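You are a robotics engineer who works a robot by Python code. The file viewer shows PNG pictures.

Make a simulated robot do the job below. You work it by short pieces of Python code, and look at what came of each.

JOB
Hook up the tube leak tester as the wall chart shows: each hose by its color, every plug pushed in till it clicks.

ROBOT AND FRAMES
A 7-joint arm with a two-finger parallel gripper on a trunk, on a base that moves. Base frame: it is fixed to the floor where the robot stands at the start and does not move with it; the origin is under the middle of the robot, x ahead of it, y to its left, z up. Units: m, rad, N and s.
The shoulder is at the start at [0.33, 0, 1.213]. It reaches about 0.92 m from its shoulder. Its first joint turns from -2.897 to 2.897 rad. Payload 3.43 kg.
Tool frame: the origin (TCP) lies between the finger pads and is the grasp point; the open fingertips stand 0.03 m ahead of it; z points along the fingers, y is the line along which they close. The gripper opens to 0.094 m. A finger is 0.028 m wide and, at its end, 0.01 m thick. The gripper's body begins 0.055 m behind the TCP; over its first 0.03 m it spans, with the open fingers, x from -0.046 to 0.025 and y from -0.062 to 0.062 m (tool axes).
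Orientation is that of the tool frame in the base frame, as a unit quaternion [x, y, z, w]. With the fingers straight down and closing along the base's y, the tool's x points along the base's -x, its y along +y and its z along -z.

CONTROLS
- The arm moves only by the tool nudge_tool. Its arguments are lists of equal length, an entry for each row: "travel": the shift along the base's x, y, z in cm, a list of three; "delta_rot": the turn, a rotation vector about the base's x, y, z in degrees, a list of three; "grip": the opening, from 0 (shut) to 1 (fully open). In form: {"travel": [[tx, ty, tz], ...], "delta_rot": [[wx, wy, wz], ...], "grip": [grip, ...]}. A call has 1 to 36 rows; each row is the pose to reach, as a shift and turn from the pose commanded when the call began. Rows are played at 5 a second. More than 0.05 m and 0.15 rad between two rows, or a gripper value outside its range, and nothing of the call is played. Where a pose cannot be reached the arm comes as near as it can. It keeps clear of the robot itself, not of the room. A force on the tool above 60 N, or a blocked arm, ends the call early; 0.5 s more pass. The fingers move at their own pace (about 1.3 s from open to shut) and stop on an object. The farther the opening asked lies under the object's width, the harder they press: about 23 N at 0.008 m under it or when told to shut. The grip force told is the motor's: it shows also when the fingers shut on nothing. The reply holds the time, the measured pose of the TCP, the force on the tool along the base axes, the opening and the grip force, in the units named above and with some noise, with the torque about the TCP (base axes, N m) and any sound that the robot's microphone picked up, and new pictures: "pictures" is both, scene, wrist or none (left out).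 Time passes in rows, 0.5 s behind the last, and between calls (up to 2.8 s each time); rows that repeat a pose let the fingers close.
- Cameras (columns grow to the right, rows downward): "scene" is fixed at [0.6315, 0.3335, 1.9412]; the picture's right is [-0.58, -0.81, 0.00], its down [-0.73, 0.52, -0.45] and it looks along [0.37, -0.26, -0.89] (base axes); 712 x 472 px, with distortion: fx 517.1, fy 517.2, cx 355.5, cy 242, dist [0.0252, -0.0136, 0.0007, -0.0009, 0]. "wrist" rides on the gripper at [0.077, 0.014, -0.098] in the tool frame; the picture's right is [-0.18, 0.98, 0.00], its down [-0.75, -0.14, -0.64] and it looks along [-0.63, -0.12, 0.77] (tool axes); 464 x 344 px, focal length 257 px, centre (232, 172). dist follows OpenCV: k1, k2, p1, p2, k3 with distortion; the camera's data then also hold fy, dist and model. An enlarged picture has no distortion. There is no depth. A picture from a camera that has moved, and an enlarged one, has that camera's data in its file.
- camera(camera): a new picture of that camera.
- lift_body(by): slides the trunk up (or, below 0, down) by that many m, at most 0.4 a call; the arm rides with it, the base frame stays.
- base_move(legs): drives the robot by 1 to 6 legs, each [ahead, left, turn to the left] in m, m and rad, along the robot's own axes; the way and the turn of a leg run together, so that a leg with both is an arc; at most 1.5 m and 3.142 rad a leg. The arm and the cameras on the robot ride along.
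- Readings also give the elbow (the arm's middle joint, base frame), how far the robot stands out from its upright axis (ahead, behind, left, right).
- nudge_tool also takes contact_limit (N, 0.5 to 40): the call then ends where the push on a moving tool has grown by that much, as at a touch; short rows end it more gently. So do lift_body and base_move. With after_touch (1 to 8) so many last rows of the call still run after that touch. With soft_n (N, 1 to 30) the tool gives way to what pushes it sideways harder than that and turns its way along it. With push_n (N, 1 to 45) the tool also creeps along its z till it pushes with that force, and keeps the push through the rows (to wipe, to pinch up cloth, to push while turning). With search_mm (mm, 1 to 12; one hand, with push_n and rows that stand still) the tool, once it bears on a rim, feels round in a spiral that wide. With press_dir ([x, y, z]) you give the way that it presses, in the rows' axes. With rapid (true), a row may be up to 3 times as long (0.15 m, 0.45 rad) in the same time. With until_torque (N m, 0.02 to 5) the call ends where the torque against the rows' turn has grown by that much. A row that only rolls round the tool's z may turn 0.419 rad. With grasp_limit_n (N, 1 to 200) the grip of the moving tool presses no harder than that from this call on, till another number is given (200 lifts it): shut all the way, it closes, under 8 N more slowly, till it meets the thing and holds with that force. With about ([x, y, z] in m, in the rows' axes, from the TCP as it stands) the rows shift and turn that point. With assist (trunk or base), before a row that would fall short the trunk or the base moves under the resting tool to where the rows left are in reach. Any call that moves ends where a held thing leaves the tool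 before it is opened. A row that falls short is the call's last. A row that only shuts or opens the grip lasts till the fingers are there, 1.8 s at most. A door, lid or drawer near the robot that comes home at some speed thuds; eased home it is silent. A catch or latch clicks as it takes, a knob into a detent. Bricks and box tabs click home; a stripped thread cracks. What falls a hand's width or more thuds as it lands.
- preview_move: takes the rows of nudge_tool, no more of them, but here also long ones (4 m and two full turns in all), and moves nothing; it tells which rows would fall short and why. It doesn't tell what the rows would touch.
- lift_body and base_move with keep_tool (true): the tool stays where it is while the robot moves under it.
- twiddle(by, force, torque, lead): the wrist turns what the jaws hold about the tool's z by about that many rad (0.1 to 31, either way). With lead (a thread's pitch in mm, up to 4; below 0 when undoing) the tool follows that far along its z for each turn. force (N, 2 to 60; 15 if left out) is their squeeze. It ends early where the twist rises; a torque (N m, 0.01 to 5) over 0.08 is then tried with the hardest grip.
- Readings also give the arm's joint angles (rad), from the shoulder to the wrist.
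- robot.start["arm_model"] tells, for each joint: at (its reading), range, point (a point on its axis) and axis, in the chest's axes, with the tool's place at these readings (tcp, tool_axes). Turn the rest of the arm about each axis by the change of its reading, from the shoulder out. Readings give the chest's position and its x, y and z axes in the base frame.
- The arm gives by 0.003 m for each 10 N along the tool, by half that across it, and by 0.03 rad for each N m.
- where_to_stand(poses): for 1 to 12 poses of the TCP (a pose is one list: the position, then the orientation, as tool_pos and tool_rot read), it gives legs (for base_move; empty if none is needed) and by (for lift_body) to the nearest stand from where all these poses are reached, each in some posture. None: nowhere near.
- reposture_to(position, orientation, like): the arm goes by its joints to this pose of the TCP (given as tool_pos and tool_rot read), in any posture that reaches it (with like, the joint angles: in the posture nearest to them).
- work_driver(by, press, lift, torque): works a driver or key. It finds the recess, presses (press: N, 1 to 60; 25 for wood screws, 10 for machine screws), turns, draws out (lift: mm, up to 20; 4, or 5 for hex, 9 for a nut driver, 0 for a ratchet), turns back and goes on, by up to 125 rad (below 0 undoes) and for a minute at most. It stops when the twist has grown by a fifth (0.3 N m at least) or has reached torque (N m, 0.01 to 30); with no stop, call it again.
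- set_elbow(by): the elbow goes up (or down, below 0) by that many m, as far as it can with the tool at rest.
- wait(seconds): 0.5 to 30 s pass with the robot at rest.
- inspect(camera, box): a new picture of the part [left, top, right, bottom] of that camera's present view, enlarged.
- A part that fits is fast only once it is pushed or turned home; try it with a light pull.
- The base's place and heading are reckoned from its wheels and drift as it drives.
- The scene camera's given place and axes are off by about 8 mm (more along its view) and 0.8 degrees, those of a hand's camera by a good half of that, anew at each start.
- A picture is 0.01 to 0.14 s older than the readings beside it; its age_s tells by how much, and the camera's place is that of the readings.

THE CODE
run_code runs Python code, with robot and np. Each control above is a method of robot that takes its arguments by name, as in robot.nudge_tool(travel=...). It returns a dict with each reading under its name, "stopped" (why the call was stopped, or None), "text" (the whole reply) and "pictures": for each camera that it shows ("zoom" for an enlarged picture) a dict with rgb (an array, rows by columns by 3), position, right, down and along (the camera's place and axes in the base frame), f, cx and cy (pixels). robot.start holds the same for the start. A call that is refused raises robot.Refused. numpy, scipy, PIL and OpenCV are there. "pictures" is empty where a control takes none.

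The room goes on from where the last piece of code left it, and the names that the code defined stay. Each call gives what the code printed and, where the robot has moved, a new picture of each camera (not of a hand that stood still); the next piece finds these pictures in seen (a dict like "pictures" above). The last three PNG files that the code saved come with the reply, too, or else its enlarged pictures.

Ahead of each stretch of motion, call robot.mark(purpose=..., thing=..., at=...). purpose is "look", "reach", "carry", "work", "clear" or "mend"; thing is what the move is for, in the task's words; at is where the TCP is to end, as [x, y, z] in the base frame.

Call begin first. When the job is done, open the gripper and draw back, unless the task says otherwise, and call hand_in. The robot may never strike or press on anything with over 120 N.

Request:
begin()

```text
The code runs in /workdir/runs/start0.
clock: 0.0
tool_pos: [0.5716, 0.32, 1.2581]
tool_rot: [-0.001, 1.0, 0.0, 0.0]
wrist_force: [0.1, -0.6, 0.5]
moment: [0.01, 0.02, 0.04]
gripper_width: 0.0941
gripper_force: 0.0
joint angles: [-0.028, 1.82, -1.105, 1.702, -1.236, 1.981, -1.283]
elbow: [0.6826, 0.0414, 1.3222]
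trunk travel left (down, up): [-0.408, 0.202]
robot x, y, heading: [-0.0007, -0.0015, -0.002]
stands out: [0.755, 0.45, 0.387, 0.291]
chest position: [0.33, 0.0006, 1.2133]
chest axes: [[1.0, 0.0, -0.0002], [0.0, 1.0, -0.0001], [0.0002, 0.0001, 1.0]]
at 0 s; pictures: scene, wrist
```

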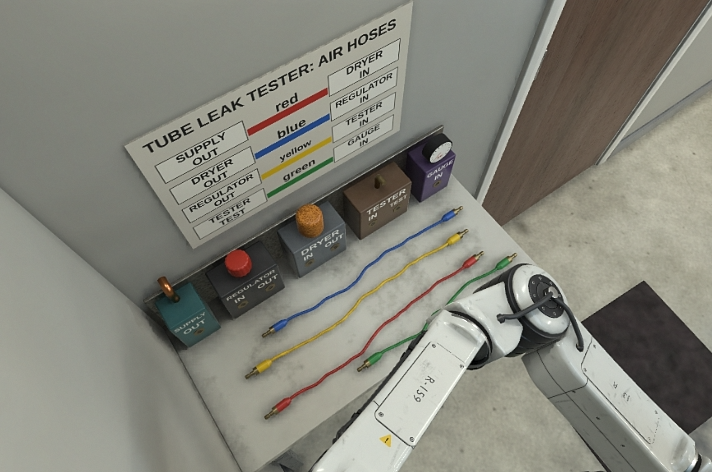

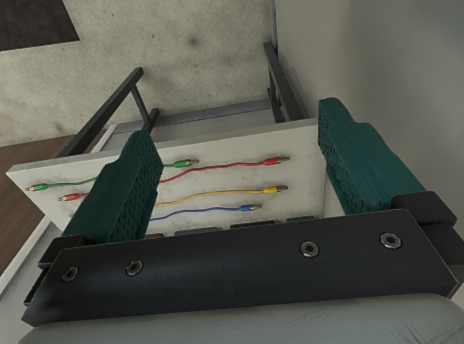

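```python
print(robot.start.keys())
print(robot.start['arm_model'])
for k,v in robot.start['pictures'].items():
    print(k,{a:b for a,b in v.items() if a!='rgb'})
a=robot.inspect(camera='scene',box=[120,0,440,250])
b=robot.inspect(camera='scene',box=[140,220,300,360])
c=robot.inspect(camera='scene',box=[270,130,470,290])
print(a['text'])
print({a:b for a,b in c['pictures']['zoom'].items() if a!='rgb'}, c['pictures']['zoom']['rgb'].shape)
```

```text
dict_keys(['stopped', 'text', 'clock', 'tool_pos', 'tool_rot', 'wrist_force', 'moment', 'gripper_width', 'gripper_force', 'joint angles', 'elbow', 'trunk travel left (down, up)', 'robot x, y, heading', 'stands out', 'chest position', 'chest axes', 'pictures', 'arm_model'])
{'at': [-0.02793, 1.82003, -1.10497, 1.70222, -1.23552, 1.98112, -1.28194], 'range': [[-2.86234, 2.86234], [-1.15192, 2.16421], [-2.56563, 2.56563], [0.03491, 2.56563], [-2.86234, 2.86234], [-2.00713, 2.00713], [-3.00197, 3.00197]], 'point': [[-0.0003, -0.0001, 0.1003], [-0.0002, -0.0001, 0.0003], [0.1076, 0.0029, 0.0278], [0.354, 0.0433, 0.1082], [0.3619, 0.1412, 0.1615], [0.2415, 0.3194, 0.2509], [0.2415, 0.3194, 0.1809]], 'axis': [[0.0002, 0.0001, -1.0], [0.0279, -0.9996, -0.0001], [0.9687, 0.027, 0.2468], [-0.2079, -0.4552, 0.8658], [-0.2614, 0.8788, 0.3993], [-0.9585, -0.2851, -0.0001], [0.0, 0.0004, -1.0]], 'slides': [False, False, False, False, False, False, False], 'tcp': [0.2415, 0.3194, 0.0459], 'tool_axes': [[-1.0, -0.0003, 0.0], [-0.0003, 1.0, 0.0004], [0.0, 0.0004, -1.0]]}
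scene {'position': array([0.6315, 0.3335, 1.9412]), 'right': array([-0.5801, -0.8145,  0.    ]), 'down': array([-0.7256,  0.5168, -0.4543]), 'along': array([ 0.3701, -0.2636, -0.8908]), 'f': 517.1, 'cx': 355.5, 'cy': 242.0, 'fy': 517.2, 'dist': array([ 0.0252, -0.0136,  0.0007, -0.0009,  0.    ]), 'model': 'radial', 'age_s': 0.101}
wrist {'position': array([0.4947, 0.3355, 1.3581]), 'right': array([ 1.841e-01,  9.830e-01, -5.000e-04]), 'down': array([ 0.7543, -0.1409,  0.6413]), 'along': array([ 0.6303, -0.1183, -0.7674]), 'f': 257.0, 'cx': 232.0, 'cy': 172.0, 'age_s': 0.036}
1.91 times; it has an f, cx and cy of its own
{'position': array([0.6315, 0.3335, 1.9412]), 'right': array([-0.5801, -0.8145,  0.    ]), 'down': array([-0.7256,  0.5168, -0.4543]), 'along': array([ 0.3701, -0.2636, -0.8908]), 'f': 1534.9, 'cx': 312.8, 'cy': 332.1, 'age_s': 0.101} (475, 712, 3)
at 0 s; pictures: 002_zoom.png, 003_zoom.png, 004_zoom.png
```

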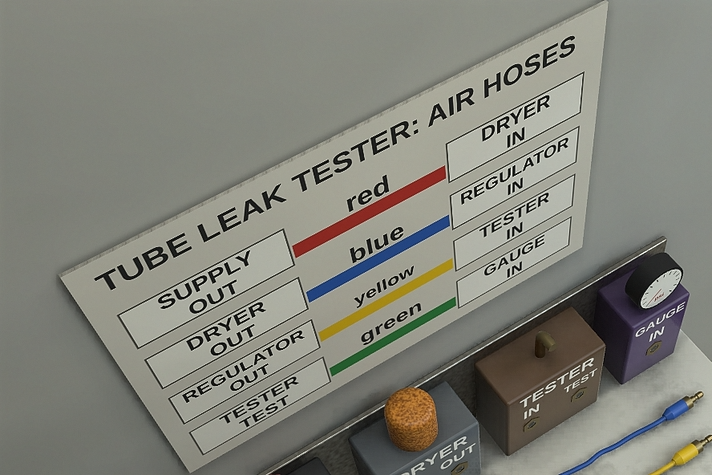

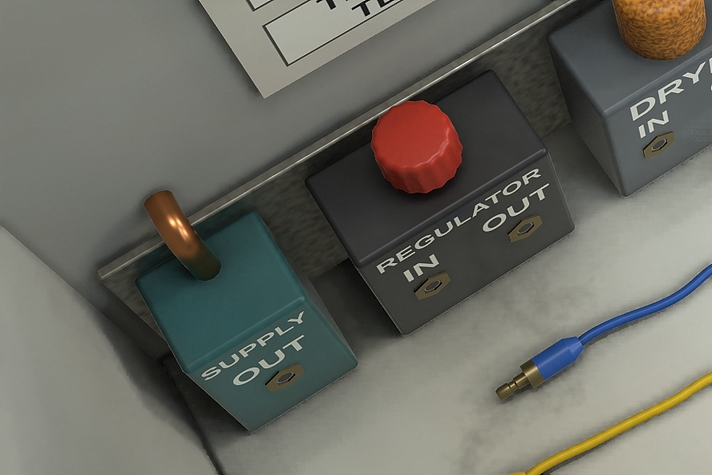

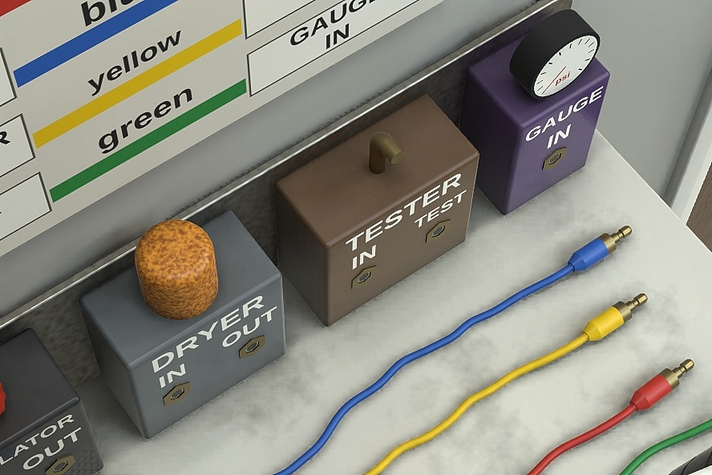

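```python
import cv2
from PIL import Image
from scipy.spatial.transform import Rotation as Rot
def ray(p,u,v):
    if 'dist' in p:
        K=np.array([[p['f'],0,p['cx']],[0,p.get('fy',p['f']),p['cy']],[0,0,1]])
        x,y=cv2.undistortPoints(np.array([[[u,v]]],float),K,np.array(p['dist']))[0,0]
    else:
        x=(u-p['cx'])/p['f'];y=(v-p['cy'])/p['f']
    d=np.array(p['along'])+x*np.array(p['right'])+y*np.array(p['down'])
    return np.array(p['position'],float),d/np.linalg.norm(d)
def hit(p,u,v,val,ax=2):
    o,d=ray(p,u,v);return o+d*(val-o[ax])/d[ax]
def proj(p,P):
    d=np.array(P)-p['position'];z=d@p['along']
    x=d@p['right']/z;y=d@p['down']/z
    if 'dist' in p:
        k1,k2,p1,p2,k3=p['dist'];r2=x*x+y*y;s=1+k1*r2+k2*r2*r2+k3*r2**3
        x,y=x*s+2*p1*x*y+p2*(r2+2*x*x),y*s+p1*(r2+2*y*y)+2*p2*x*y
    return np.array([p['cx']+p['f']*x,p['cy']+p.get('fy',p['f'])*y])
def tri(rays):
    A=np.zeros((3,3));b=np.zeros(3)
    for o,d in rays:
        M=np.eye(3)-np.outer(d,d);A+=M;b+=M@o
    P=np.linalg.solve(A,b)
    return P,[np.linalg.norm(np.cross(P-o,d)) for o,d in rays]
def zoom(cam,box,name=None):
    p=robot.inspect(camera=cam,box=[int(x) for x in box])['pictures']['zoom']
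    if name: Image.fromarray(p['rgb']).save(name+'.png')
    return p
np.set_printoptions(precision=4,suppress=True,linewidth=150)
S0=robot.start['pictures']['scene'];W0=robot.start['pictures']['wrist']
zs1=zoom('scene',[230,310,400,430],'a')
zw1=zoom('wrist',[160,130,300,235],'b')
zw2=zoom('wrist',[0,150,120,240],'c')
```

```text
at 0 s; pictures: a.png, b.png, c.png
```

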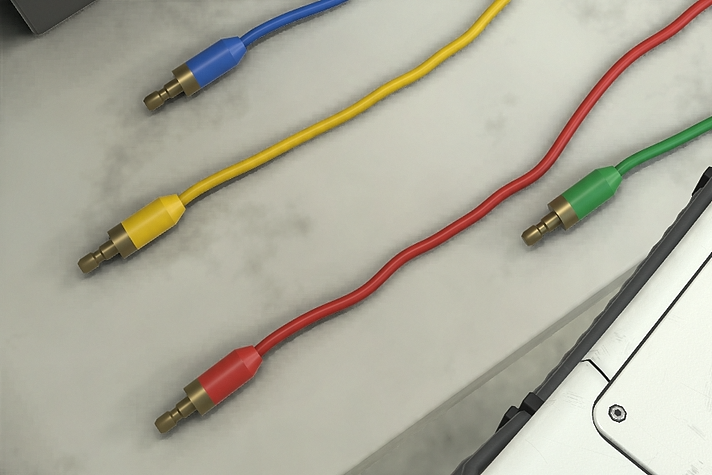

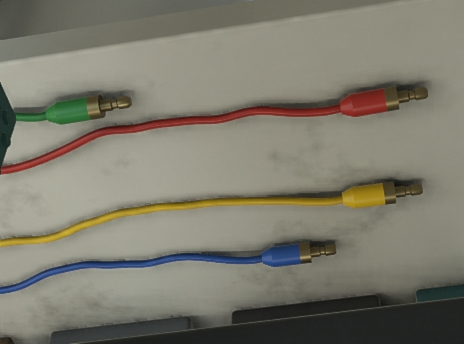

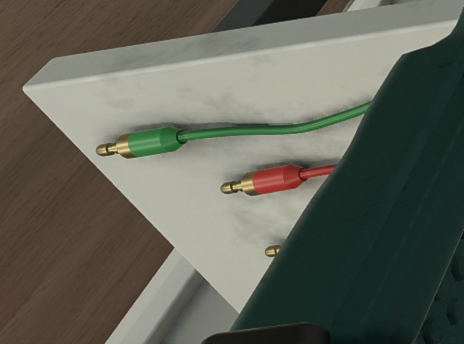

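```python
for n,a,b in [('blueL',(146,104),(335,247)),('yelL',(81,267),(422,186)),('redL',(158,427),(427,92)),('grnL',(524,239),(131,102)),
 ('blueLb',(243,42),(262,258)),('yelLb',(182,202),(343,198)),('redLb',(257,353),(340,106)),('grnLb',(617,172),(47,114))]:
    print(n,tri([ray(zs1,*a),ray(zw1,*b)]))
zs2=zoom('scene',[420,190,540,290],'a')
zs3=zoom('scene',[130,270,400,472],'b')
```

```text
blueL (array([0.9988, 0.3142, 0.8979]), [np.float64(0.005144899695327899), np.float64(0.005144899695327848)])
yelL (array([0.9443, 0.3848, 0.8985]), [np.float64(0.005939758678702763), np.float64(0.0059397586787026495)])
redL (array([0.855 , 0.3924, 0.9006]), [np.float64(0.005499029256848759), np.float64(0.0054990292568487175)])
grnL (array([0.829 , 0.1928, 0.8948]), [np.float64(0.00407024047586541), np.float64(0.004070240475865393)])
blueLb (array([0.9976, 0.2552, 0.9006]), [np.float64(0.005070422811084635), np.float64(0.005070422811084791)])
yelLb (array([0.9429, 0.3259, 0.901 ]), [np.float64(0.005446694062340943), np.float64(0.005446694062340989)])
redLb (array([0.8582, 0.3339, 0.8973]), [np.float64(0.004702446041187366), np.float64(0.004702446041187161)])
grnLb (array([0.8296, 0.1324, 0.8931]), [np.float64(0.0031128782937118508), np.float64(0.0031128782937119696)])
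at 0 s; pictures: a.png, b.png
```

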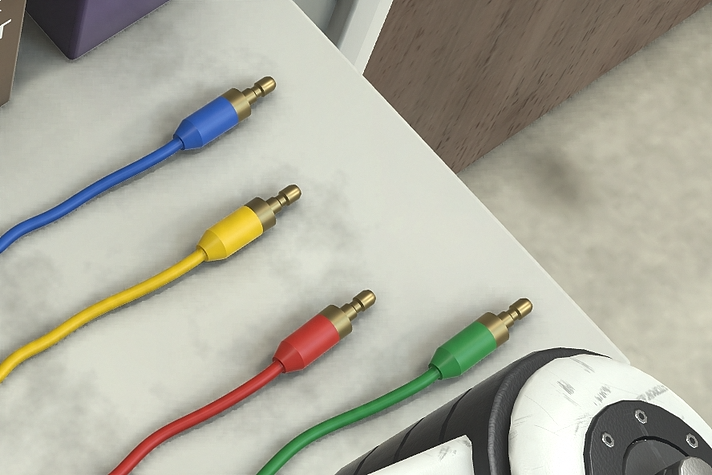

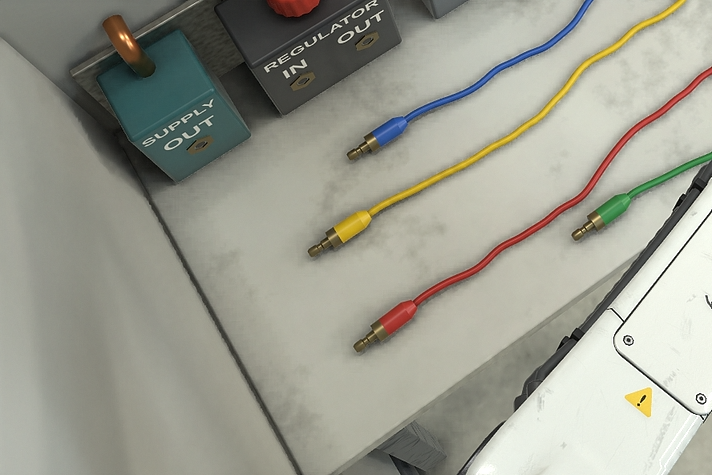

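```python
print(tri([ray(zs2,530,303),ray(zw2,96,151)]), tri([ray(zs2,373,294),ray(zw2,220,188)]),tri([ray(zs2,298,189),ray(zw2,265,251)]))
for n,a,b in [('blueR',(273,81),(180,142)),('yelR',(298,189),(203,253)),('redR',(373,294),(279,365)),('grnR',(530,303),(436,371))]:
    print(n,hit(zs2,*a,0.897),hit(zs2,*b,0.897))
print('table corner',hit(zs2,632,365,0.888),hit(zs2,293,0,0.888),hit(zs3,302,470,0.888),hit(zs3,130,160,0.888),hit(zs3,620,258,0.888),hit(zs3,335,470,0.888))
u1=zoom('scene',[150,235,290,355],'a')
u2=zoom('scene',[270,160,420,285],'b')
u3=zoom('scene',[350,125,470,245],'c')
```

```text
(array([ 0.8328, -0.2502,  0.8983]), [np.float64(0.0015875017565152322), np.float64(0.0015875017565151976)]) (array([ 0.8794, -0.1935,  0.8972]), [np.float64(0.0016241608386657492), np.float64(0.0016241608386659333)]) (array([ 0.9428, -0.2013,  0.8976]), [np.float64(0.0020656051508011527), np.float64(0.002065605150800791)])
blueR [ 0.9948 -0.2332  0.897 ] [ 0.9948 -0.1736  0.897 ]
yelR [ 0.9417 -0.2033  0.897 ] [ 0.9417 -0.1435  0.897 ]
redR [ 0.8784 -0.1949  0.897 ] [ 0.8762 -0.1345  0.897 ]
grnR [ 0.8319 -0.2521  0.897 ] [ 0.8315 -0.192   0.897 ]
table corner [ 0.7821 -0.2737  0.888 ] [ 1.0283 -0.2778  0.888 ] [0.8037 0.4693 0.888 ] [1.1113 0.4675 0.888 ] [0.791  0.1656 0.888 ] [0.7886 0.448  0.888 ]
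at 0 s; pictures: a.png, b.png, c.png
```

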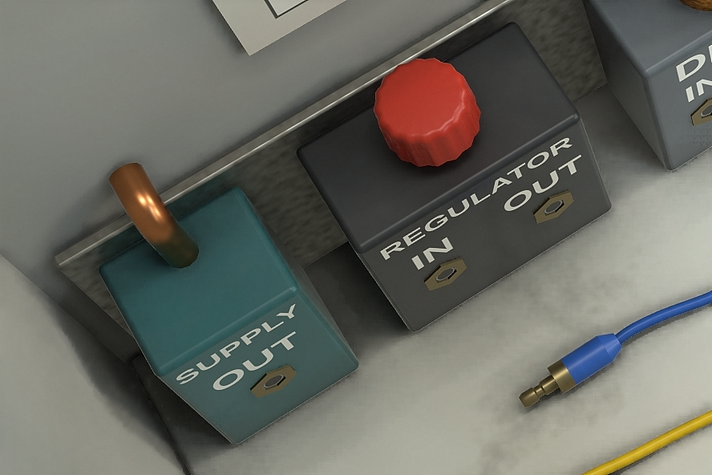

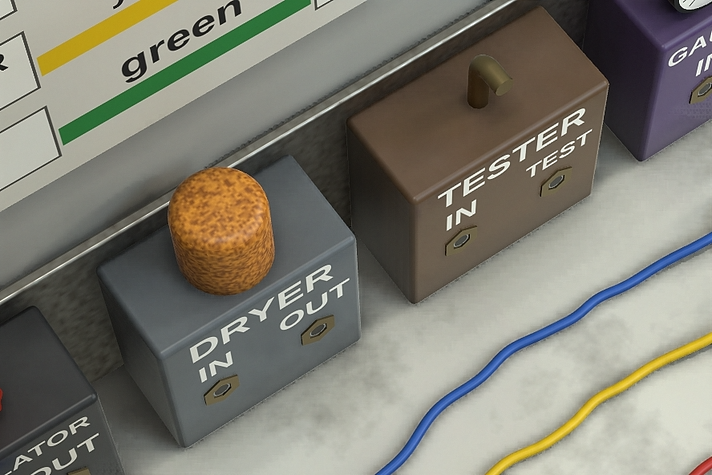

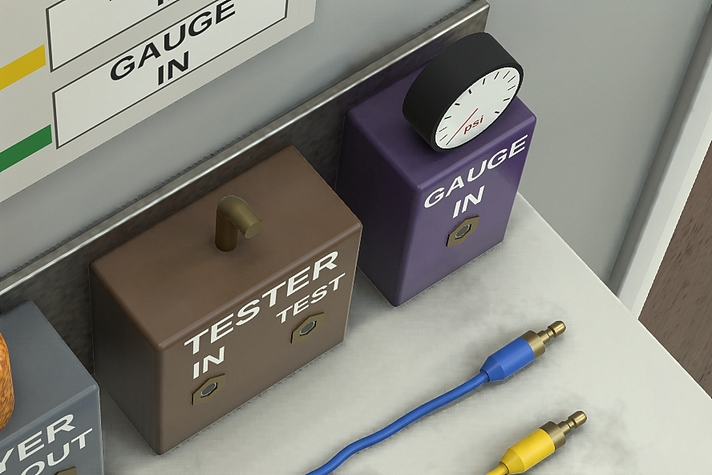

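```python
ZT=0.888
for n,p,uv in [('sup bl',u1,(234,445)),('sup br',u1,(358,367)),('reg bl',u1,(414,333)),('reg br',u1,(611,208)),('dry bl',u2,(186,448)),('dry br',u2,(360,339)),('tes bl',u2,(415,304)),('tes br',u2,(591,193)),('g bl',u3,(396,307)),('g br',u3,(503,240))]:
    print(n,hit(p,*uv,ZT))
XF=1.072
for n,p,uv in [('sup out',u1,(273,381)),('reg in',u1,(446,274)),('reg out',u1,(554,207)),('dry in',u2,(222,390)),('dry out',u2,(318,329)),('tes in',u2,(461,240)),('tes test',u2,(556,181)),('g in',u3,(463,230)),
  ('sup top',u1,(163,373)),('reg top',u1,(360,252)),('dry top',u2,(160,354)),('tes top',u2,(415,198)),('g top',u3,(414,188))]:
    print(n,hit(p,*uv,XF,0))
```

```text
sup bl [1.0688 0.4435 0.888 ]
sup br [1.0685 0.3702 0.888 ]
reg bl [1.0677 0.3367 0.888 ]
reg br [1.0677 0.2125 0.888 ]
dry bl [1.067  0.1728 0.888 ]
dry br [1.0662 0.05   0.888 ]
tes bl [1.0663 0.0095 0.888 ]
tes br [ 1.0658 -0.1248  0.888 ]
g bl [ 1.0654 -0.1642  0.888 ]
g br [ 1.0648 -0.2475  0.888 ]
sup out [1.072  0.408  0.9246]
reg in [1.072  0.3069 0.9226]
reg out [1.072  0.2409 0.9215]
dry in [1.072  0.1416 0.9204]
dry out [1.072  0.075  0.9211]
tes in [ 1.072  -0.028   0.9198]
tes test [ 1.072  -0.0993  0.9188]
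g in [ 1.072  -0.2164  0.9174]
sup top [1.072  0.4429 1.0024]
reg top [1.072  0.3374 1.0017]
dry top [1.072  0.1728 1.0051]
tes top [1.072  0.0066 1.0035]
g top [ 1.072  -0.1658  1.0035]
at 0 s; pictures: none, as the robot has not moved
```

```python
v1=zoom('scene',[215,262,305,345],'a')
v2=zoom('scene',[235,345,325,425],'b')
v3=zoom('wrist',[0,60,464,344],'c')
print(v1['f'],v2['f'])
```

```text
2960.6 3082.4
at 0 s; pictures: a.png, b.png, c.png
```

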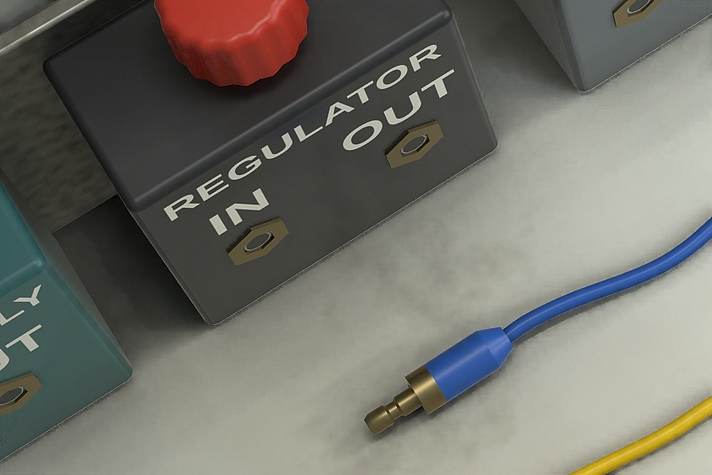

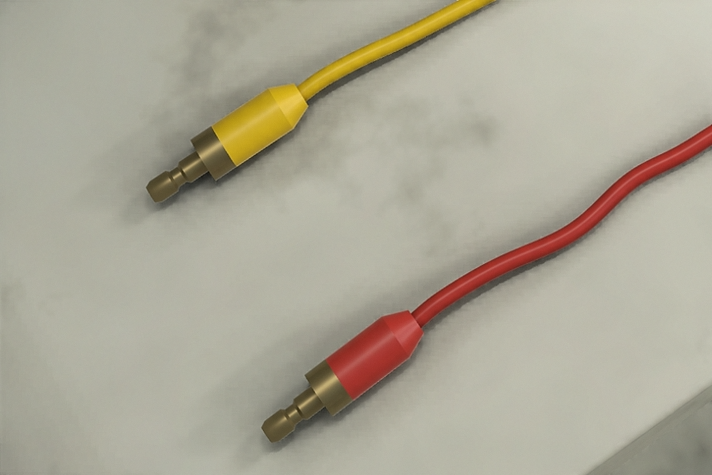

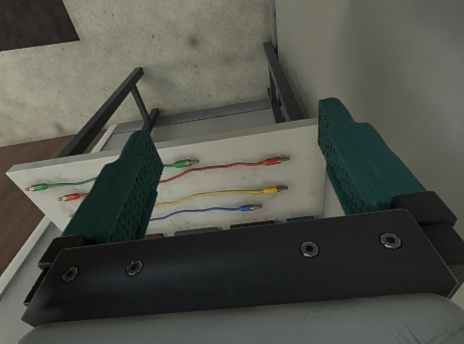

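```python
for n,uv in [('tip',(266,435)),('collar front',(320,396)),('collar back',(338,380)),('cone start',(397,336)),('cone end',(417,320)),('side1',(327,361)),('side2',(352,400)),('stem1',(296,402)),('stem2',(308,418))]:
    print(n,hit(v2,*uv,0.897))
for n,uv in [('hex l',(228,254)),('hex r',(288,229)),('hole l',(245,250)),('hole r',(274,233))]:
    print(n,hit(v1,*uv,1.066,0))
# hose lengths
S=robot.camera(camera='scene')['pictures']['scene']
Image.fromarray(S['rgb']).resize((1424,944),Image.LANCZOS).save('a.png')
w=zoom('scene',[0,140,330,472],'b')
w2=zoom('wrist',[200,0,464,200],'c')
```

```text
tip [0.8562 0.3876 0.897 ]
collar front [0.8565 0.367  0.897 ]
collar back [0.8574 0.3596 0.897 ]
cone start [0.858  0.3365 0.897 ]
cone end [0.8586 0.3284 0.897 ]
side1 [0.8646 0.3594 0.897 ]
side2 [0.8494 0.3592 0.897 ]
stem1 [0.8594 0.3744 0.897 ]
stem2 [0.8529 0.3738 0.897 ]
hex l [1.066  0.3186 0.9418]
hex r [1.066  0.2961 0.932 ]
hole l [1.066  0.3129 0.9367]
hole r [1.066  0.3011 0.9357]
at 0 s; pictures: a.png, b.png, c.png
```

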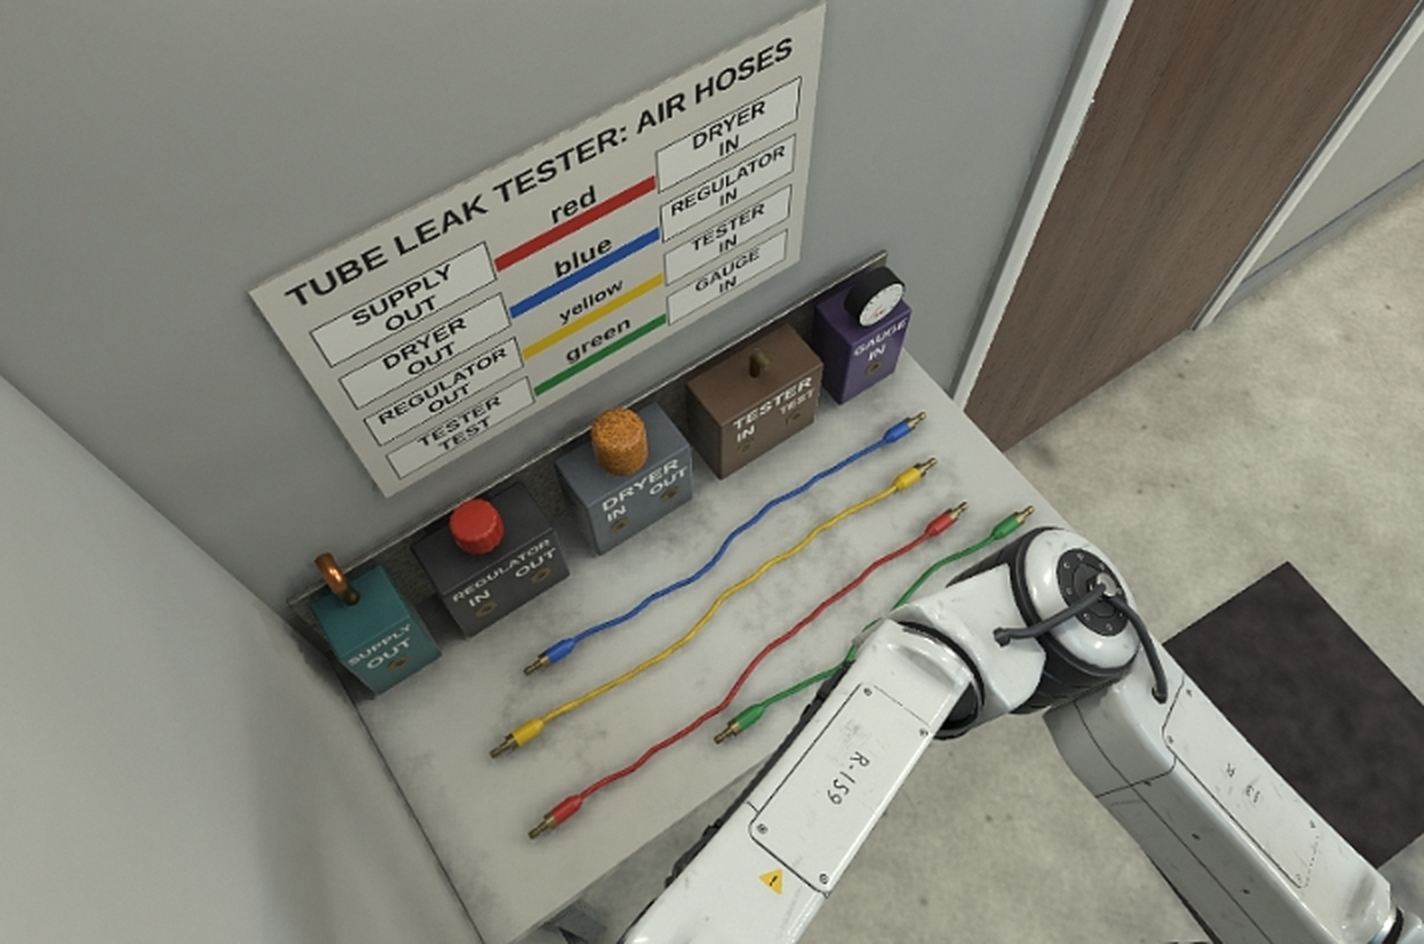

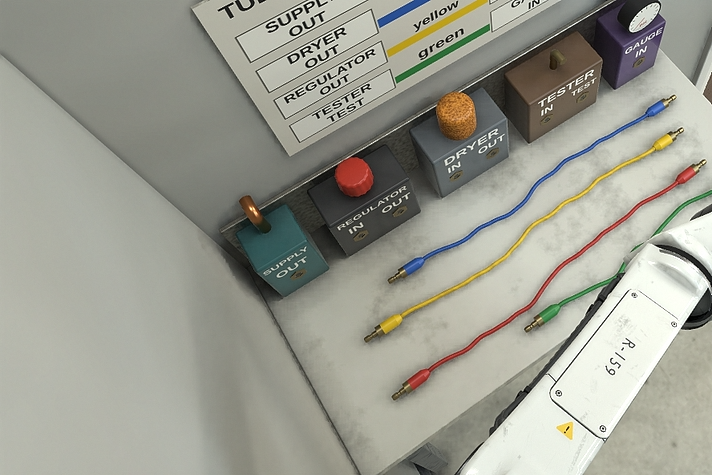

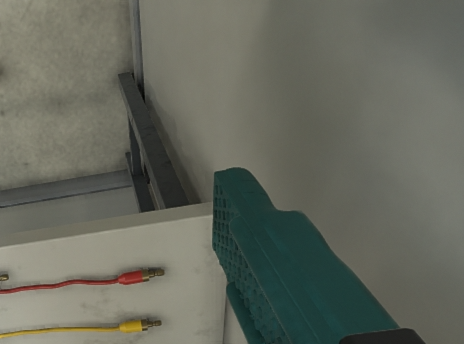

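```python
f1=zoom('wrist',[40,115,200,255]);f2=zoom('wrist',[290,85,450,225])
Image.fromarray(np.clip(f1['rgb'].astype(float)*2,0,255).astype('uint8')).resize((928,688),Image.LANCZOS).save('a.png')
Image.fromarray(np.clip(f2['rgb'].astype(float)*2,0,255).astype('uint8')).resize((928,688),Image.LANCZOS).save('b.png')
print(f1['rgb'].shape,f1['f'])
r=robot.camera(camera='wrist');print(r.keys(), r['text'])
# wall/floor line
print(hit(w2,143,90,0.1),hit(w2,141,0,0.1),hit(w2,133,60,0.0),hit(w2,130,0,0.0), hit(w2,224,300,0.888),hit(w2,222,340,0.888))
```

```text
(344, 464, 3) 631.5
dict_keys(['stopped', 'text', 'taken', 'pictures']) taken
[0.8625 0.478  0.1   ] [0.66   0.4879 0.1   ] [0.8084 0.4678 0.    ] [ 0.668   0.4723 -0.    ] [0.9291 0.4799 0.888 ] [1.01   0.4803 0.888 ]
at 0 s; pictures: a.png, b.png
```

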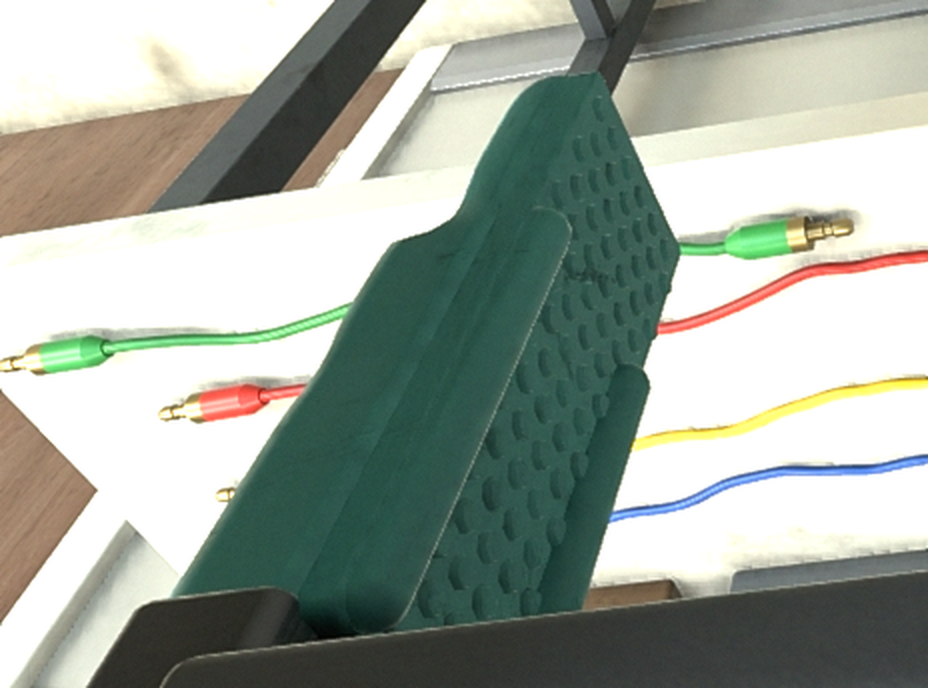

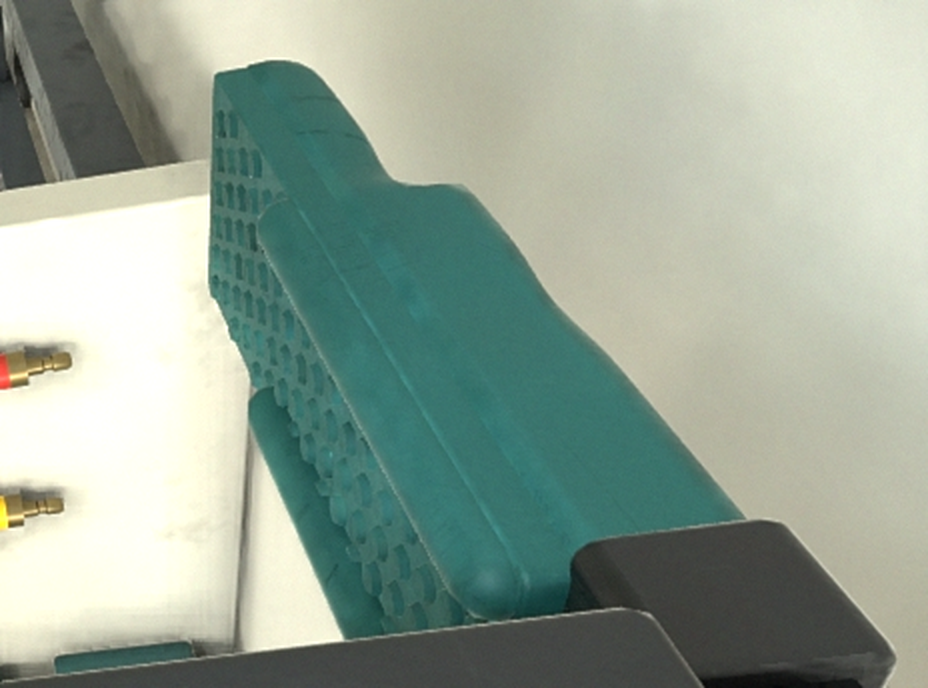

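```python
st=robot.start
Rt0=Rot.from_quat(st['tool_rot']).as_matrix();pt0=np.array(st['tool_pos'])
def totool(p,pos,R):
    q=dict(p);q['position']=R.T@(p['position']-pos)
    for k in('right','down','along'):q[k]=R.T@p[k]
    return q
t1=totool(f1,pt0,Rt0);t2=totool(f2,pt0,Rt0)
print({k:v for k,v in t1.items() if k!='rgb'})
for n,p,uv,y in [('L tip near',t1,(598,72),-0.047),('L tip far',t1,(680,250),-0.047),('R tip near',t2,(216,73),0.047),('R tip far',t2,(210,292),0.047),('L rail',t1,(555,210),-0.047),('R rail',t2,(275,200),0.047),('Lrail far',t1,(640,368),-0.047),('R rail far',t2,(255,392),0.047)]:
    print(n,hit(p,uv[0]/2,uv[1]/2,y,1))
for n,p,uv in [('L tip near',t1,(598,72)),('R tip near',t2,(216,73)),('R tip outer',t2,(315,68)),('R step',t2,(465,186)),('R step in',t2,(390,180)),('R base',t2,(742,518)),('R blk',t2,(780,522)),('L tip outer',t1,(525,85)),('L step',t1,(392,243))]:
    print(n,hit(p,uv[0]/2,uv[1]/2,0.014,0))
tw=totool(W0,pt0,Rt0)
for uv in [(405,208),(60,250),(456,284),(20,314)]: print(uv,hit(tw,*uv,0.025,0))
```

```text
{'position': array([ 0.0769,  0.0157, -0.1   ]), 'right': array([-0.1861,  0.9826,  0.0005]), 'down': array([-0.754 , -0.1424, -0.6413]), 'along': array([-0.6301, -0.1196,  0.7674]), 'f': 631.5, 'cx': 507.2, 'cy': 140.1, 'age_s': 0.036}
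L tip near [ 0.0106 -0.047   0.0302]
L tip far [-0.0168 -0.047   0.0303]
R tip near [0.0174 0.047  0.0171]
R tip far [-0.0086  0.047   0.0169]
L rail [ 0.0073 -0.047   0.0072]
R rail [ 0.0147  0.047  -0.0029]
Lrail far [-0.0165 -0.047   0.0076]
R rail far [-0.0088  0.047  -0.0007]
L tip near [ 0.014  -0.0438  0.0235]
R tip near [0.014  0.0488 0.0237]
R tip outer [0.014  0.0579 0.0212]
R step [ 0.014   0.0623 -0.0044]
R step in [ 0.014   0.0572 -0.0016]
R base [ 0.014   0.0624 -0.045 ]
R blk [ 0.014   0.0641 -0.0456]
L tip outer [ 0.014  -0.0525  0.0234]
L step [ 0.014  -0.0574 -0.0043]
(405, 208) [ 0.025   0.0471 -0.0592]
(60, 250) [ 0.025  -0.0423 -0.0596]
(456, 284) [ 0.025   0.0469 -0.0774]
(20, 314) [ 0.025  -0.0429 -0.076 ]
at 0 s; pictures: none, as the robot has not moved
```

```python
from scipy.spatial.transform import Slerp
for i in range(3):
    p=robot.camera(camera='wrist')['pictures']['wrist'];print(p['position'],p['along'],p['right'])
RD=np.diag([-1.,1,-1])
TH=30
def RT(yaw=0,roll=0,th=None,pitch=0):
    # plug axis = Rz(yaw)*ex ; roll about the plug axis (+ leans the hand to the right of the axis); pitch>0 dips the tip
    th=TH if th is None else th
    return (Rot.from_euler('z',yaw,degrees=True)*Rot.from_euler('y',pitch,degrees=True)*Rot.from_euler('x',roll,degrees=True)*Rot.from_euler('y',-th,degrees=True)).as_matrix()@RD
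G_T=np.array([0.007,0,0.026])
cmd={'p':np.array([0.5715,0.32,1.2587]),'R':RD.copy(),'g':1.0}
def rows_of(poses):
    return dict(travel=[((p-cmd['p'])*100).tolist() for p,R,g in poses],delta_rot=[Rot.from_matrix(R@cmd['R'].T).as_rotvec(degrees=True).tolist() for p,R,g in poses],grip=[float(g) for p,R,g in poses])
def tcp_for(G,R): return np.array(G)-R@G_T
print(RT(0)[:,2],RT(90)[:,2],RT(0,20)[:,2])
seq=[((0.998,0.27,0.897),RT(90)),((1.02,0.307,0.936),RT(0)),((0.995,-0.15,0.897),RT(-90)),((1.02,0.075,0.936),RT(0))]
print(robot.preview_move(**rows_of([(tcp_for(G,R),R,0.5) for G,R in seq]))['text'])
seq=[((0.857,0.345,0.897),RT(90)),((1.025,0.415,0.936),RT(0,20)),((0.877,-0.15,0.897),RT(-90)),((1.02,0.142,0.936),RT(0))]
print(robot.preview_move(**rows_of([(tcp_for(G,R),R,0.5) for G,R in seq]))['text'])
seq=[((0.83,0.15,0.897),RT(90)),((1.02,-0.1,0.936),RT(0)),((0.83,-0.21,0.897),RT(-90)),((1.02,-0.216,0.936),RT(0))]
r=robot.preview_move(**rows_of([(tcp_for(G,R),R,0.5) for G,R in seq]));print(r)
AM=st['arm_model']
def fk(q,chest=np.array([0.33,0.0006,1.2133])):
    pts=[np.array(p) for p in AM['point']]+[np.array(AM['tcp'])];ax=[np.array(a) for a in AM['axis']];R=np.array(AM['tool_axes']).T
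    for i in range(7):
        Q=Rot.from_rotvec(ax[i]/np.linalg.norm(ax[i])*(q[i]-AM['at'][i])).as_matrix()
        for j in range(i+1,8):pts[j]=pts[i]+Q@(pts[j]-pts[i])
        for j in range(i+1,7):ax[j]=Q@ax[j]
        R=Q@R
    return [p+chest for p in pts],R
for e in [0.035,0.3,0.5,0.7,0.9,1.2]:
    q=list(AM['at']);q[3]=e;P,_=fk(q);print(e,np.linalg.norm(P[5]-P[1]))
for G,R in [((1.025,0.415,0.936),RT(0,20)),((1.02,0.307,0.936),RT(0)),((0.998,0.27,0.897),RT(90)),((0.995,-0.15,0.897),RT(-90))]:
    w=tcp_for(G,R)-0.205*R[:,2];print(w,np.linalg.norm(w-[0.33,0,1.213]))
```

```text
[0.4947 0.3355 1.3581] [ 0.6303 -0.1183 -0.7674] [ 0.1841  0.983  -0.0005]
[0.4947 0.3355 1.3581] [ 0.6303 -0.1183 -0.7674] [ 0.1841  0.983  -0.0005]
[0.4947 0.3355 1.3581] [ 0.6303 -0.1183 -0.7674] [ 0.1841  0.983  -0.0005]
[ 0.5    0.    -0.866] [ 0.     0.5   -0.866] [ 0.5     0.2962 -0.8138]
would fall short: row 1, 2 (row 1: joint 7 at its end (1 is at the shoulder); short by 0.206 m and 0.611 rad; another posture of the arm reaches the last pose; with assist the robot looks for a place from which the rows are in reach)
would fall short: row 1, 2 (row 1: joint 7 at its end (1 is at the shoulder); short by 0.117 m and 0.436 rad; another posture of the arm reaches the last pose; with assist the robot looks for a place from which the rows are in reach)
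{'stopped': None, 'text': 'would fall short: row 1, 2 (row 1: joint 7 at its end (1 is at the shoulder); short by 0.138 m and 0.506 rad; another posture of the arm reaches the last pose; with assist the robot looks for a place from which the rows are in reach)', 'would fall short': 'row 1, 2 (row 1: joint 7 at its end (1 is at the shoulder); short by 0.138 m and 0.506 rad; another posture of the arm reaches the last pose; with assist the robot looks for a place from which the rows are in reach)', 'pictures': {}}
0.035 0.7029717514233005
0.3 0.696601109161324
0.5 0.6837318798009515
0.7 0.6640666410289788
0.9 0.6378051646278838
1.2 0.5866480688661109
[0.9156 0.3454 1.1273] 0.6852151357130051
[0.9106 0.307  1.1396] 0.6608298346599129
[0.998  0.1606 1.1006] 0.6961672178988374
[ 0.995  -0.0406  1.1006] 0.6756588433511764
at 0 s; pictures: scene, wrist
```

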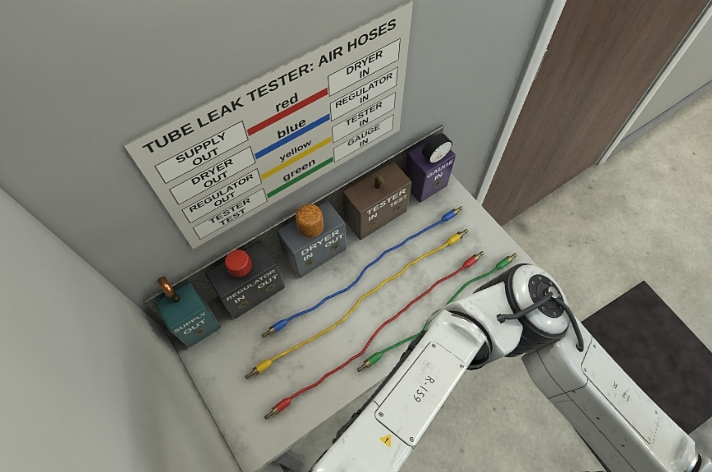

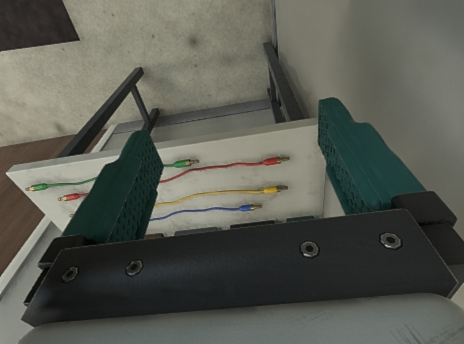

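```python
from scipy.optimize import least_squares
RNG=np.array(AM['range'])
def ik(p,R,q0,chest=np.array([0.33,0.0006,1.2133]),w=None,bound=True):
    q0=np.array(q0,float);w=np.full(7,0.002) if w is None else np.array(w)
    def f(q):
        P,Rq=fk(q,chest);return np.r_[P[7]-p,0.3*Rot.from_matrix(Rq@R.T).as_rotvec(),w*(q-q0)]
    s=least_squares(f,np.clip(q0,RNG[:,0]+1e-3,RNG[:,1]-1e-3) if bound else q0,bounds=(RNG[:,0],RNG[:,1]) if bound else (-np.inf,np.inf))
    return s.x,np.linalg.norm(s.fun[:6])
KP=[('bL',(0.998,0.27,0.897),RT(90)),('regin',(1.02,0.307,0.936),RT(0)),('bR',(0.995,-0.12,0.897),RT(-90)),('dryout',(1.02,0.075,0.936),RT(0)),('yL',(0.943,0.34,0.897),RT(90)),('rL',(0.857,0.345,0.897),RT(90)),('sup',(1.025,0.415,0.936),RT(0,20)),('gL',(0.83,0.15,0.897),RT(90)),('gR',(0.83,-0.21,0.897),RT(-90)),('gin',(1.02,-0.216,0.936),RT(0))]
ch=np.array([0.41,0,1.2133])
for name,q0 in [('same',[0,1.8,-1.1,1.0,-1.2,1.2,-2.2]),('flip',[0,1.8,-1.1,1.0,1.9,-1.2,0.9])]:
    print(name)
    for n,G,R in KP:
        q,e=ik(tcp_for(G,R),R,q0,ch,w=[1e-4,1e-4,.01,1e-4,1e-4,1e-4,1e-4],bound=False);print(n,q.round(2),round(e,4),fk(q,ch)[0][3])
```

```text
same
bL [ 0.25  1.11 -1.1   1.01 -1.78  1.37 -4.12] 0.0 [ 0.7468 -0.0505  1.0624]
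regin [ 0.06  1.19 -1.1   1.25 -2.54  1.57 -2.18] 0.0 [0.7617 0.0128 1.0911]
bR [ 0.63  1.12 -1.1   1.26 -2.69  2.01 -1.31] 0.0 [ 0.7055 -0.1743  1.068 ]
dryout [ 0.61  1.04 -1.1   1.62 -2.48  1.6  -2.47] 0.0 [ 0.6982 -0.1619  1.0415]
yL [ 0.18  1.05 -1.1   1.17 -1.88  1.36 -3.91] 0.0 [ 0.7413 -0.0252  1.0449]
rL [ 0.25  0.91 -1.1   1.53 -2.02  1.46 -3.7 ] 0.0 [ 0.7112 -0.0433  0.9984]
sup [-0.06  1.2  -1.1   1.08 -2.4   1.22 -2.04] 0.0 [0.7597 0.0533 1.0966]
gL [ 0.77  0.7  -1.1   1.84 -1.99  1.74 -3.95] 0.0 [ 0.6138 -0.1528  0.9415]
gR [ 1.15  0.8  -1.1   1.95 -2.91  2.27 -1.58] 0.0 [ 0.555  -0.2397  0.9676]
gin [ 1.09  1.09 -1.1   1.41 -2.21  1.38 -3.04] 0.0 [ 0.5964 -0.2823  1.0569]
flip
bL [ 0.25  1.02 -1.1   1.44  1.23 -1.46 -0.59] 0.0 [ 0.7334 -0.0496  1.0352]
regin [-0.03  0.99 -1.1   1.47  0.41 -1.7   1.13] 0.0 [0.7291 0.0425 1.026 ]
bR [ 0.53  0.93 -1.1   1.43  0.34 -2.12  2.  ] 0.0 [ 0.6908 -0.1276  1.0044]
dryout [ 0.5   0.82 -1.1   1.84  0.43 -1.75  0.8 ] 0.0 [ 0.6748 -0.1058  0.9736]
yL [ 0.16  0.95 -1.1   1.58  1.12 -1.48 -0.41] 0.0 [ 0.7227 -0.0181  1.0118]
rL [ 0.2   0.76 -1.1   1.9   0.96 -1.62 -0.26] 0.0 [ 0.6797 -0.0212  0.9573]
sup [-0.12  1.03 -1.1   1.35  0.52 -1.36  1.33] 0.0 [0.7302 0.0736 1.0378]
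gL [ 0.71  0.55 -1.1   2.21  1.06 -1.91 -0.51] 0.0 [ 0.59   -0.1105  0.9065]
gR [ 0.95  0.55 -1.1   1.99 -0.05 -2.31  1.61] 0.0 [ 0.5587 -0.1517  0.9073]
gin [ 1.02  0.92 -1.1   1.73  0.72 -1.55  0.34] 0.0 [ 0.5986 -0.2417  1.0015]
at 0 s; pictures: none, as the robot has not moved
```

```python
RD=np.diag([1.,-1,-1]);TH=40
def Gt(th,depth=0.007):
    t=np.radians(th);C=np.array([-0.014,0,0.030]);dn=np.array([-np.sin(t),0,np.cos(t)]);fw=np.array([np.cos(t),0,np.sin(t)])
    return C-depth*dn+depth*(1/np.tan(t)-np.tan(t))/2*fw
G_T=Gt(TH);print(G_T,RT(0))
seq=[((0.998,0.27,0.897),RT(90)),((1.04,0.307,0.936),RT(0)),((0.995,-0.15,0.897),RT(-90)),((1.04,0.075,0.936),RT(0))]
print(robot.preview_move(**rows_of([(tcp_for(G,R),R,0.5) for G,R in seq]))['text'])
seq=[((0.857,0.345,0.897),RT(90)),((1.045,0.415,0.936),RT(0,20)),((0.877,-0.05,0.897),RT(-90)),((1.04,0.142,0.936),RT(0))]
print(robot.preview_move(**rows_of([(tcp_for(G,R),R,0.5) for G,R in seq]))['text'])
seq=[((0.83,0.15,0.897),RT(90)),((1.04,-0.1,0.936),RT(0)),((0.83,-0.21,0.897),RT(-90)),((1.04,-0.216,0.936),RT(0))]
print(robot.preview_move(**rows_of([(tcp_for(G,R),R,0.5) for G,R in seq]))['text'])
KP=[('bL',(0.998,0.27,0.897),RT(90)),('regin',(1.04,0.307,0.936),RT(0)),('bR',(0.995,-0.12,0.897),RT(-90)),('dryout',(1.04,0.075,0.936),RT(0)),('yL',(0.943,0.34,0.897),RT(90)),('rL',(0.857,0.345,0.897),RT(90)),('sup',(1.045,0.415,0.936),RT(0,20)),('rR',(0.87,-0.05,0.897),RT(-90)),('gL',(0.83,0.15,0.897),RT(90)),('gR',(0.83,-0.21,0.897),RT(-90)),('gin',(1.04,-0.216,0.936),RT(0))]
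for ch in [np.array([0.33,0,1.2133]),np.array([0.40,0,1.2133])]:
    print(ch)
    for n,G,R in KP:
        q,e=ik(tcp_for(G,R),R,[0,1.5,-1.6,1.0,-1.2,1.2,0.9],ch,w=[1e-4,1e-4,.01,1e-4,1e-4,1e-4,1e-4],bound=False);print(n,q.round(2),round(e,4),fk(q,ch)[0][3],fk(q,ch)[0][5])
```

```text
[-0.0086  0.      0.0254] [[ 0.766   0.      0.6428]
 [ 0.     -1.      0.    ]
 [ 0.6428  0.     -0.766 ]]
would fall short: row 3, 4 (row 3: joint 4 at its end (1 is at the shoulder); short by 0.244 m and 2.583 rad; another posture of the arm reaches the last pose; with assist the robot looks for a place from which the rows are in reach)
would fall short: row 2, 4 (row 2: joint 4 at its end (1 is at the shoulder); short by 0.145 m and 3.421 rad; another posture of the arm reaches the last pose; with assist the robot looks for a place from which the rows are in reach)
would fall short: row 3, 4 (row 3: joint 7 at its end (1 is at the shoulder); short by 0.085 m and 1.78 rad; another posture of the arm reaches the last pose; with assist the robot looks for a place from which the rows are in reach)
[0.33   0.     1.2133]
bL [ 0.07  1.32 -1.6   0.39 -0.92  1.17 -1.48] 0.0 [0.6904 0.0116 1.1199] [0.9981 0.1284 1.079 ]
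regin [-0.04  1.49 -1.6   0.82 -2.2   1.07  1.03] 0.0 [0.6977 0.0508 1.1812] [0.8985 0.307  1.118 ]
bR [ 0.32  1.44 -1.6   0.6  -2.29  1.65  1.87] 0.0 [ 0.6903 -0.0803  1.1626] [0.995  0.0216 1.079 ]
dryout [ 0.53  1.47 -1.6   1.25 -2.19  1.02  0.89] 0.0 [ 0.6665 -0.1552  1.1736] [0.8985 0.075  1.118 ]
yL [ 0.13  1.31 -1.6   0.76 -1.08  1.   -1.19] 0.0 [ 0.6893 -0.0109  1.1154] [0.9431 0.1984 1.079 ]
rL [ 0.31  1.26 -1.6   1.22 -1.35  0.91 -0.84] 0.0 [ 0.6776 -0.073   1.1008] [0.8571 0.2034 1.079 ]
sup [-0.22  1.45 -1.6   0.53 -1.97  0.75  1.05] 0.0 [0.6814 0.1157 1.1692] [0.9035 0.3527 1.107 ]
rR [ 0.55  1.38 -1.6   1.35 -2.26  1.99  2.29] 0.0 [ 0.6597 -0.1576  1.1405] [0.87   0.0916 1.079 ]
gL [ 0.81  1.19 -1.6   1.51 -1.37  1.09 -1.01] 0.0 [ 0.5943 -0.2227  1.074 ] [0.8301 0.0084 1.079 ]
gR [ 0.94  1.36 -1.6   1.55 -2.38  1.92  2.09] 0.0 [ 0.5726 -0.2715  1.1336] [ 0.83   -0.0684  1.079 ]
gin [ 0.94  1.43 -1.6   1.03 -1.77  0.78  0.14] 0.0 [ 0.5761 -0.2747  1.1599] [ 0.8985 -0.2161  1.118 ]
[0.4    0.     1.2133]
bL [ 0.34  1.29 -1.6   0.98 -1.15  1.02 -1.15] 0.0 [ 0.7472 -0.0851  1.1084] [0.9981 0.1284 1.079 ]
regin [ 0.08  1.48 -1.6   1.21 -2.3   1.24  1.26] 0.0 [0.771  0.0067 1.1796] [0.8984 0.307  1.118 ]
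bR [ 0.56  1.41 -1.6   1.11 -2.3   1.84  2.08] 0.0 [ 0.7293 -0.1635  1.1524] [0.995  0.0216 1.079 ]
dryout [ 0.66  1.45 -1.6   1.58 -2.29  1.15  1.06] 0.0 [ 0.7136 -0.1962  1.168 ] [0.8985 0.075  1.118 ]
yL [ 0.3   1.27 -1.6   1.16 -1.3   0.92 -0.9 ] 0.0 [ 0.7494 -0.0681  1.1034] [0.9431 0.1984 1.079 ]
rL [ 0.41  1.22 -1.6   1.51 -1.55  0.91 -0.59] 0.0 [ 0.7343 -0.1029  1.085 ] [0.8571 0.2034 1.079 ]
sup [-0.06  1.46 -1.6   1.02 -2.23  0.94  1.43] 0.0 [0.7657 0.0581 1.1722] [0.9034 0.3527 1.107 ]
rR [ 0.67  1.32 -1.6   1.64 -2.26  2.12  2.42] 0.0 [ 0.7045 -0.1932  1.1193] [0.87   0.0916 1.079 ]
gL [ 0.95  1.1  -1.6   1.77 -1.54  1.14 -0.85] 0.0 [ 0.6225 -0.2457  1.0431] [0.8301 0.0084 1.079 ]
gR [ 1.1   1.29 -1.6   1.83 -2.42  2.05  2.14] 0.0 [ 0.5942 -0.301   1.1102] [ 0.83   -0.0684  1.079 ]
gin [ 1.14  1.42 -1.6   1.37 -1.92  0.84  0.32] 0.0 [ 0.5862 -0.3178  1.1557] [ 0.8985 -0.2161  1.118 ]
at 0 s; pictures: scene, wrist
```

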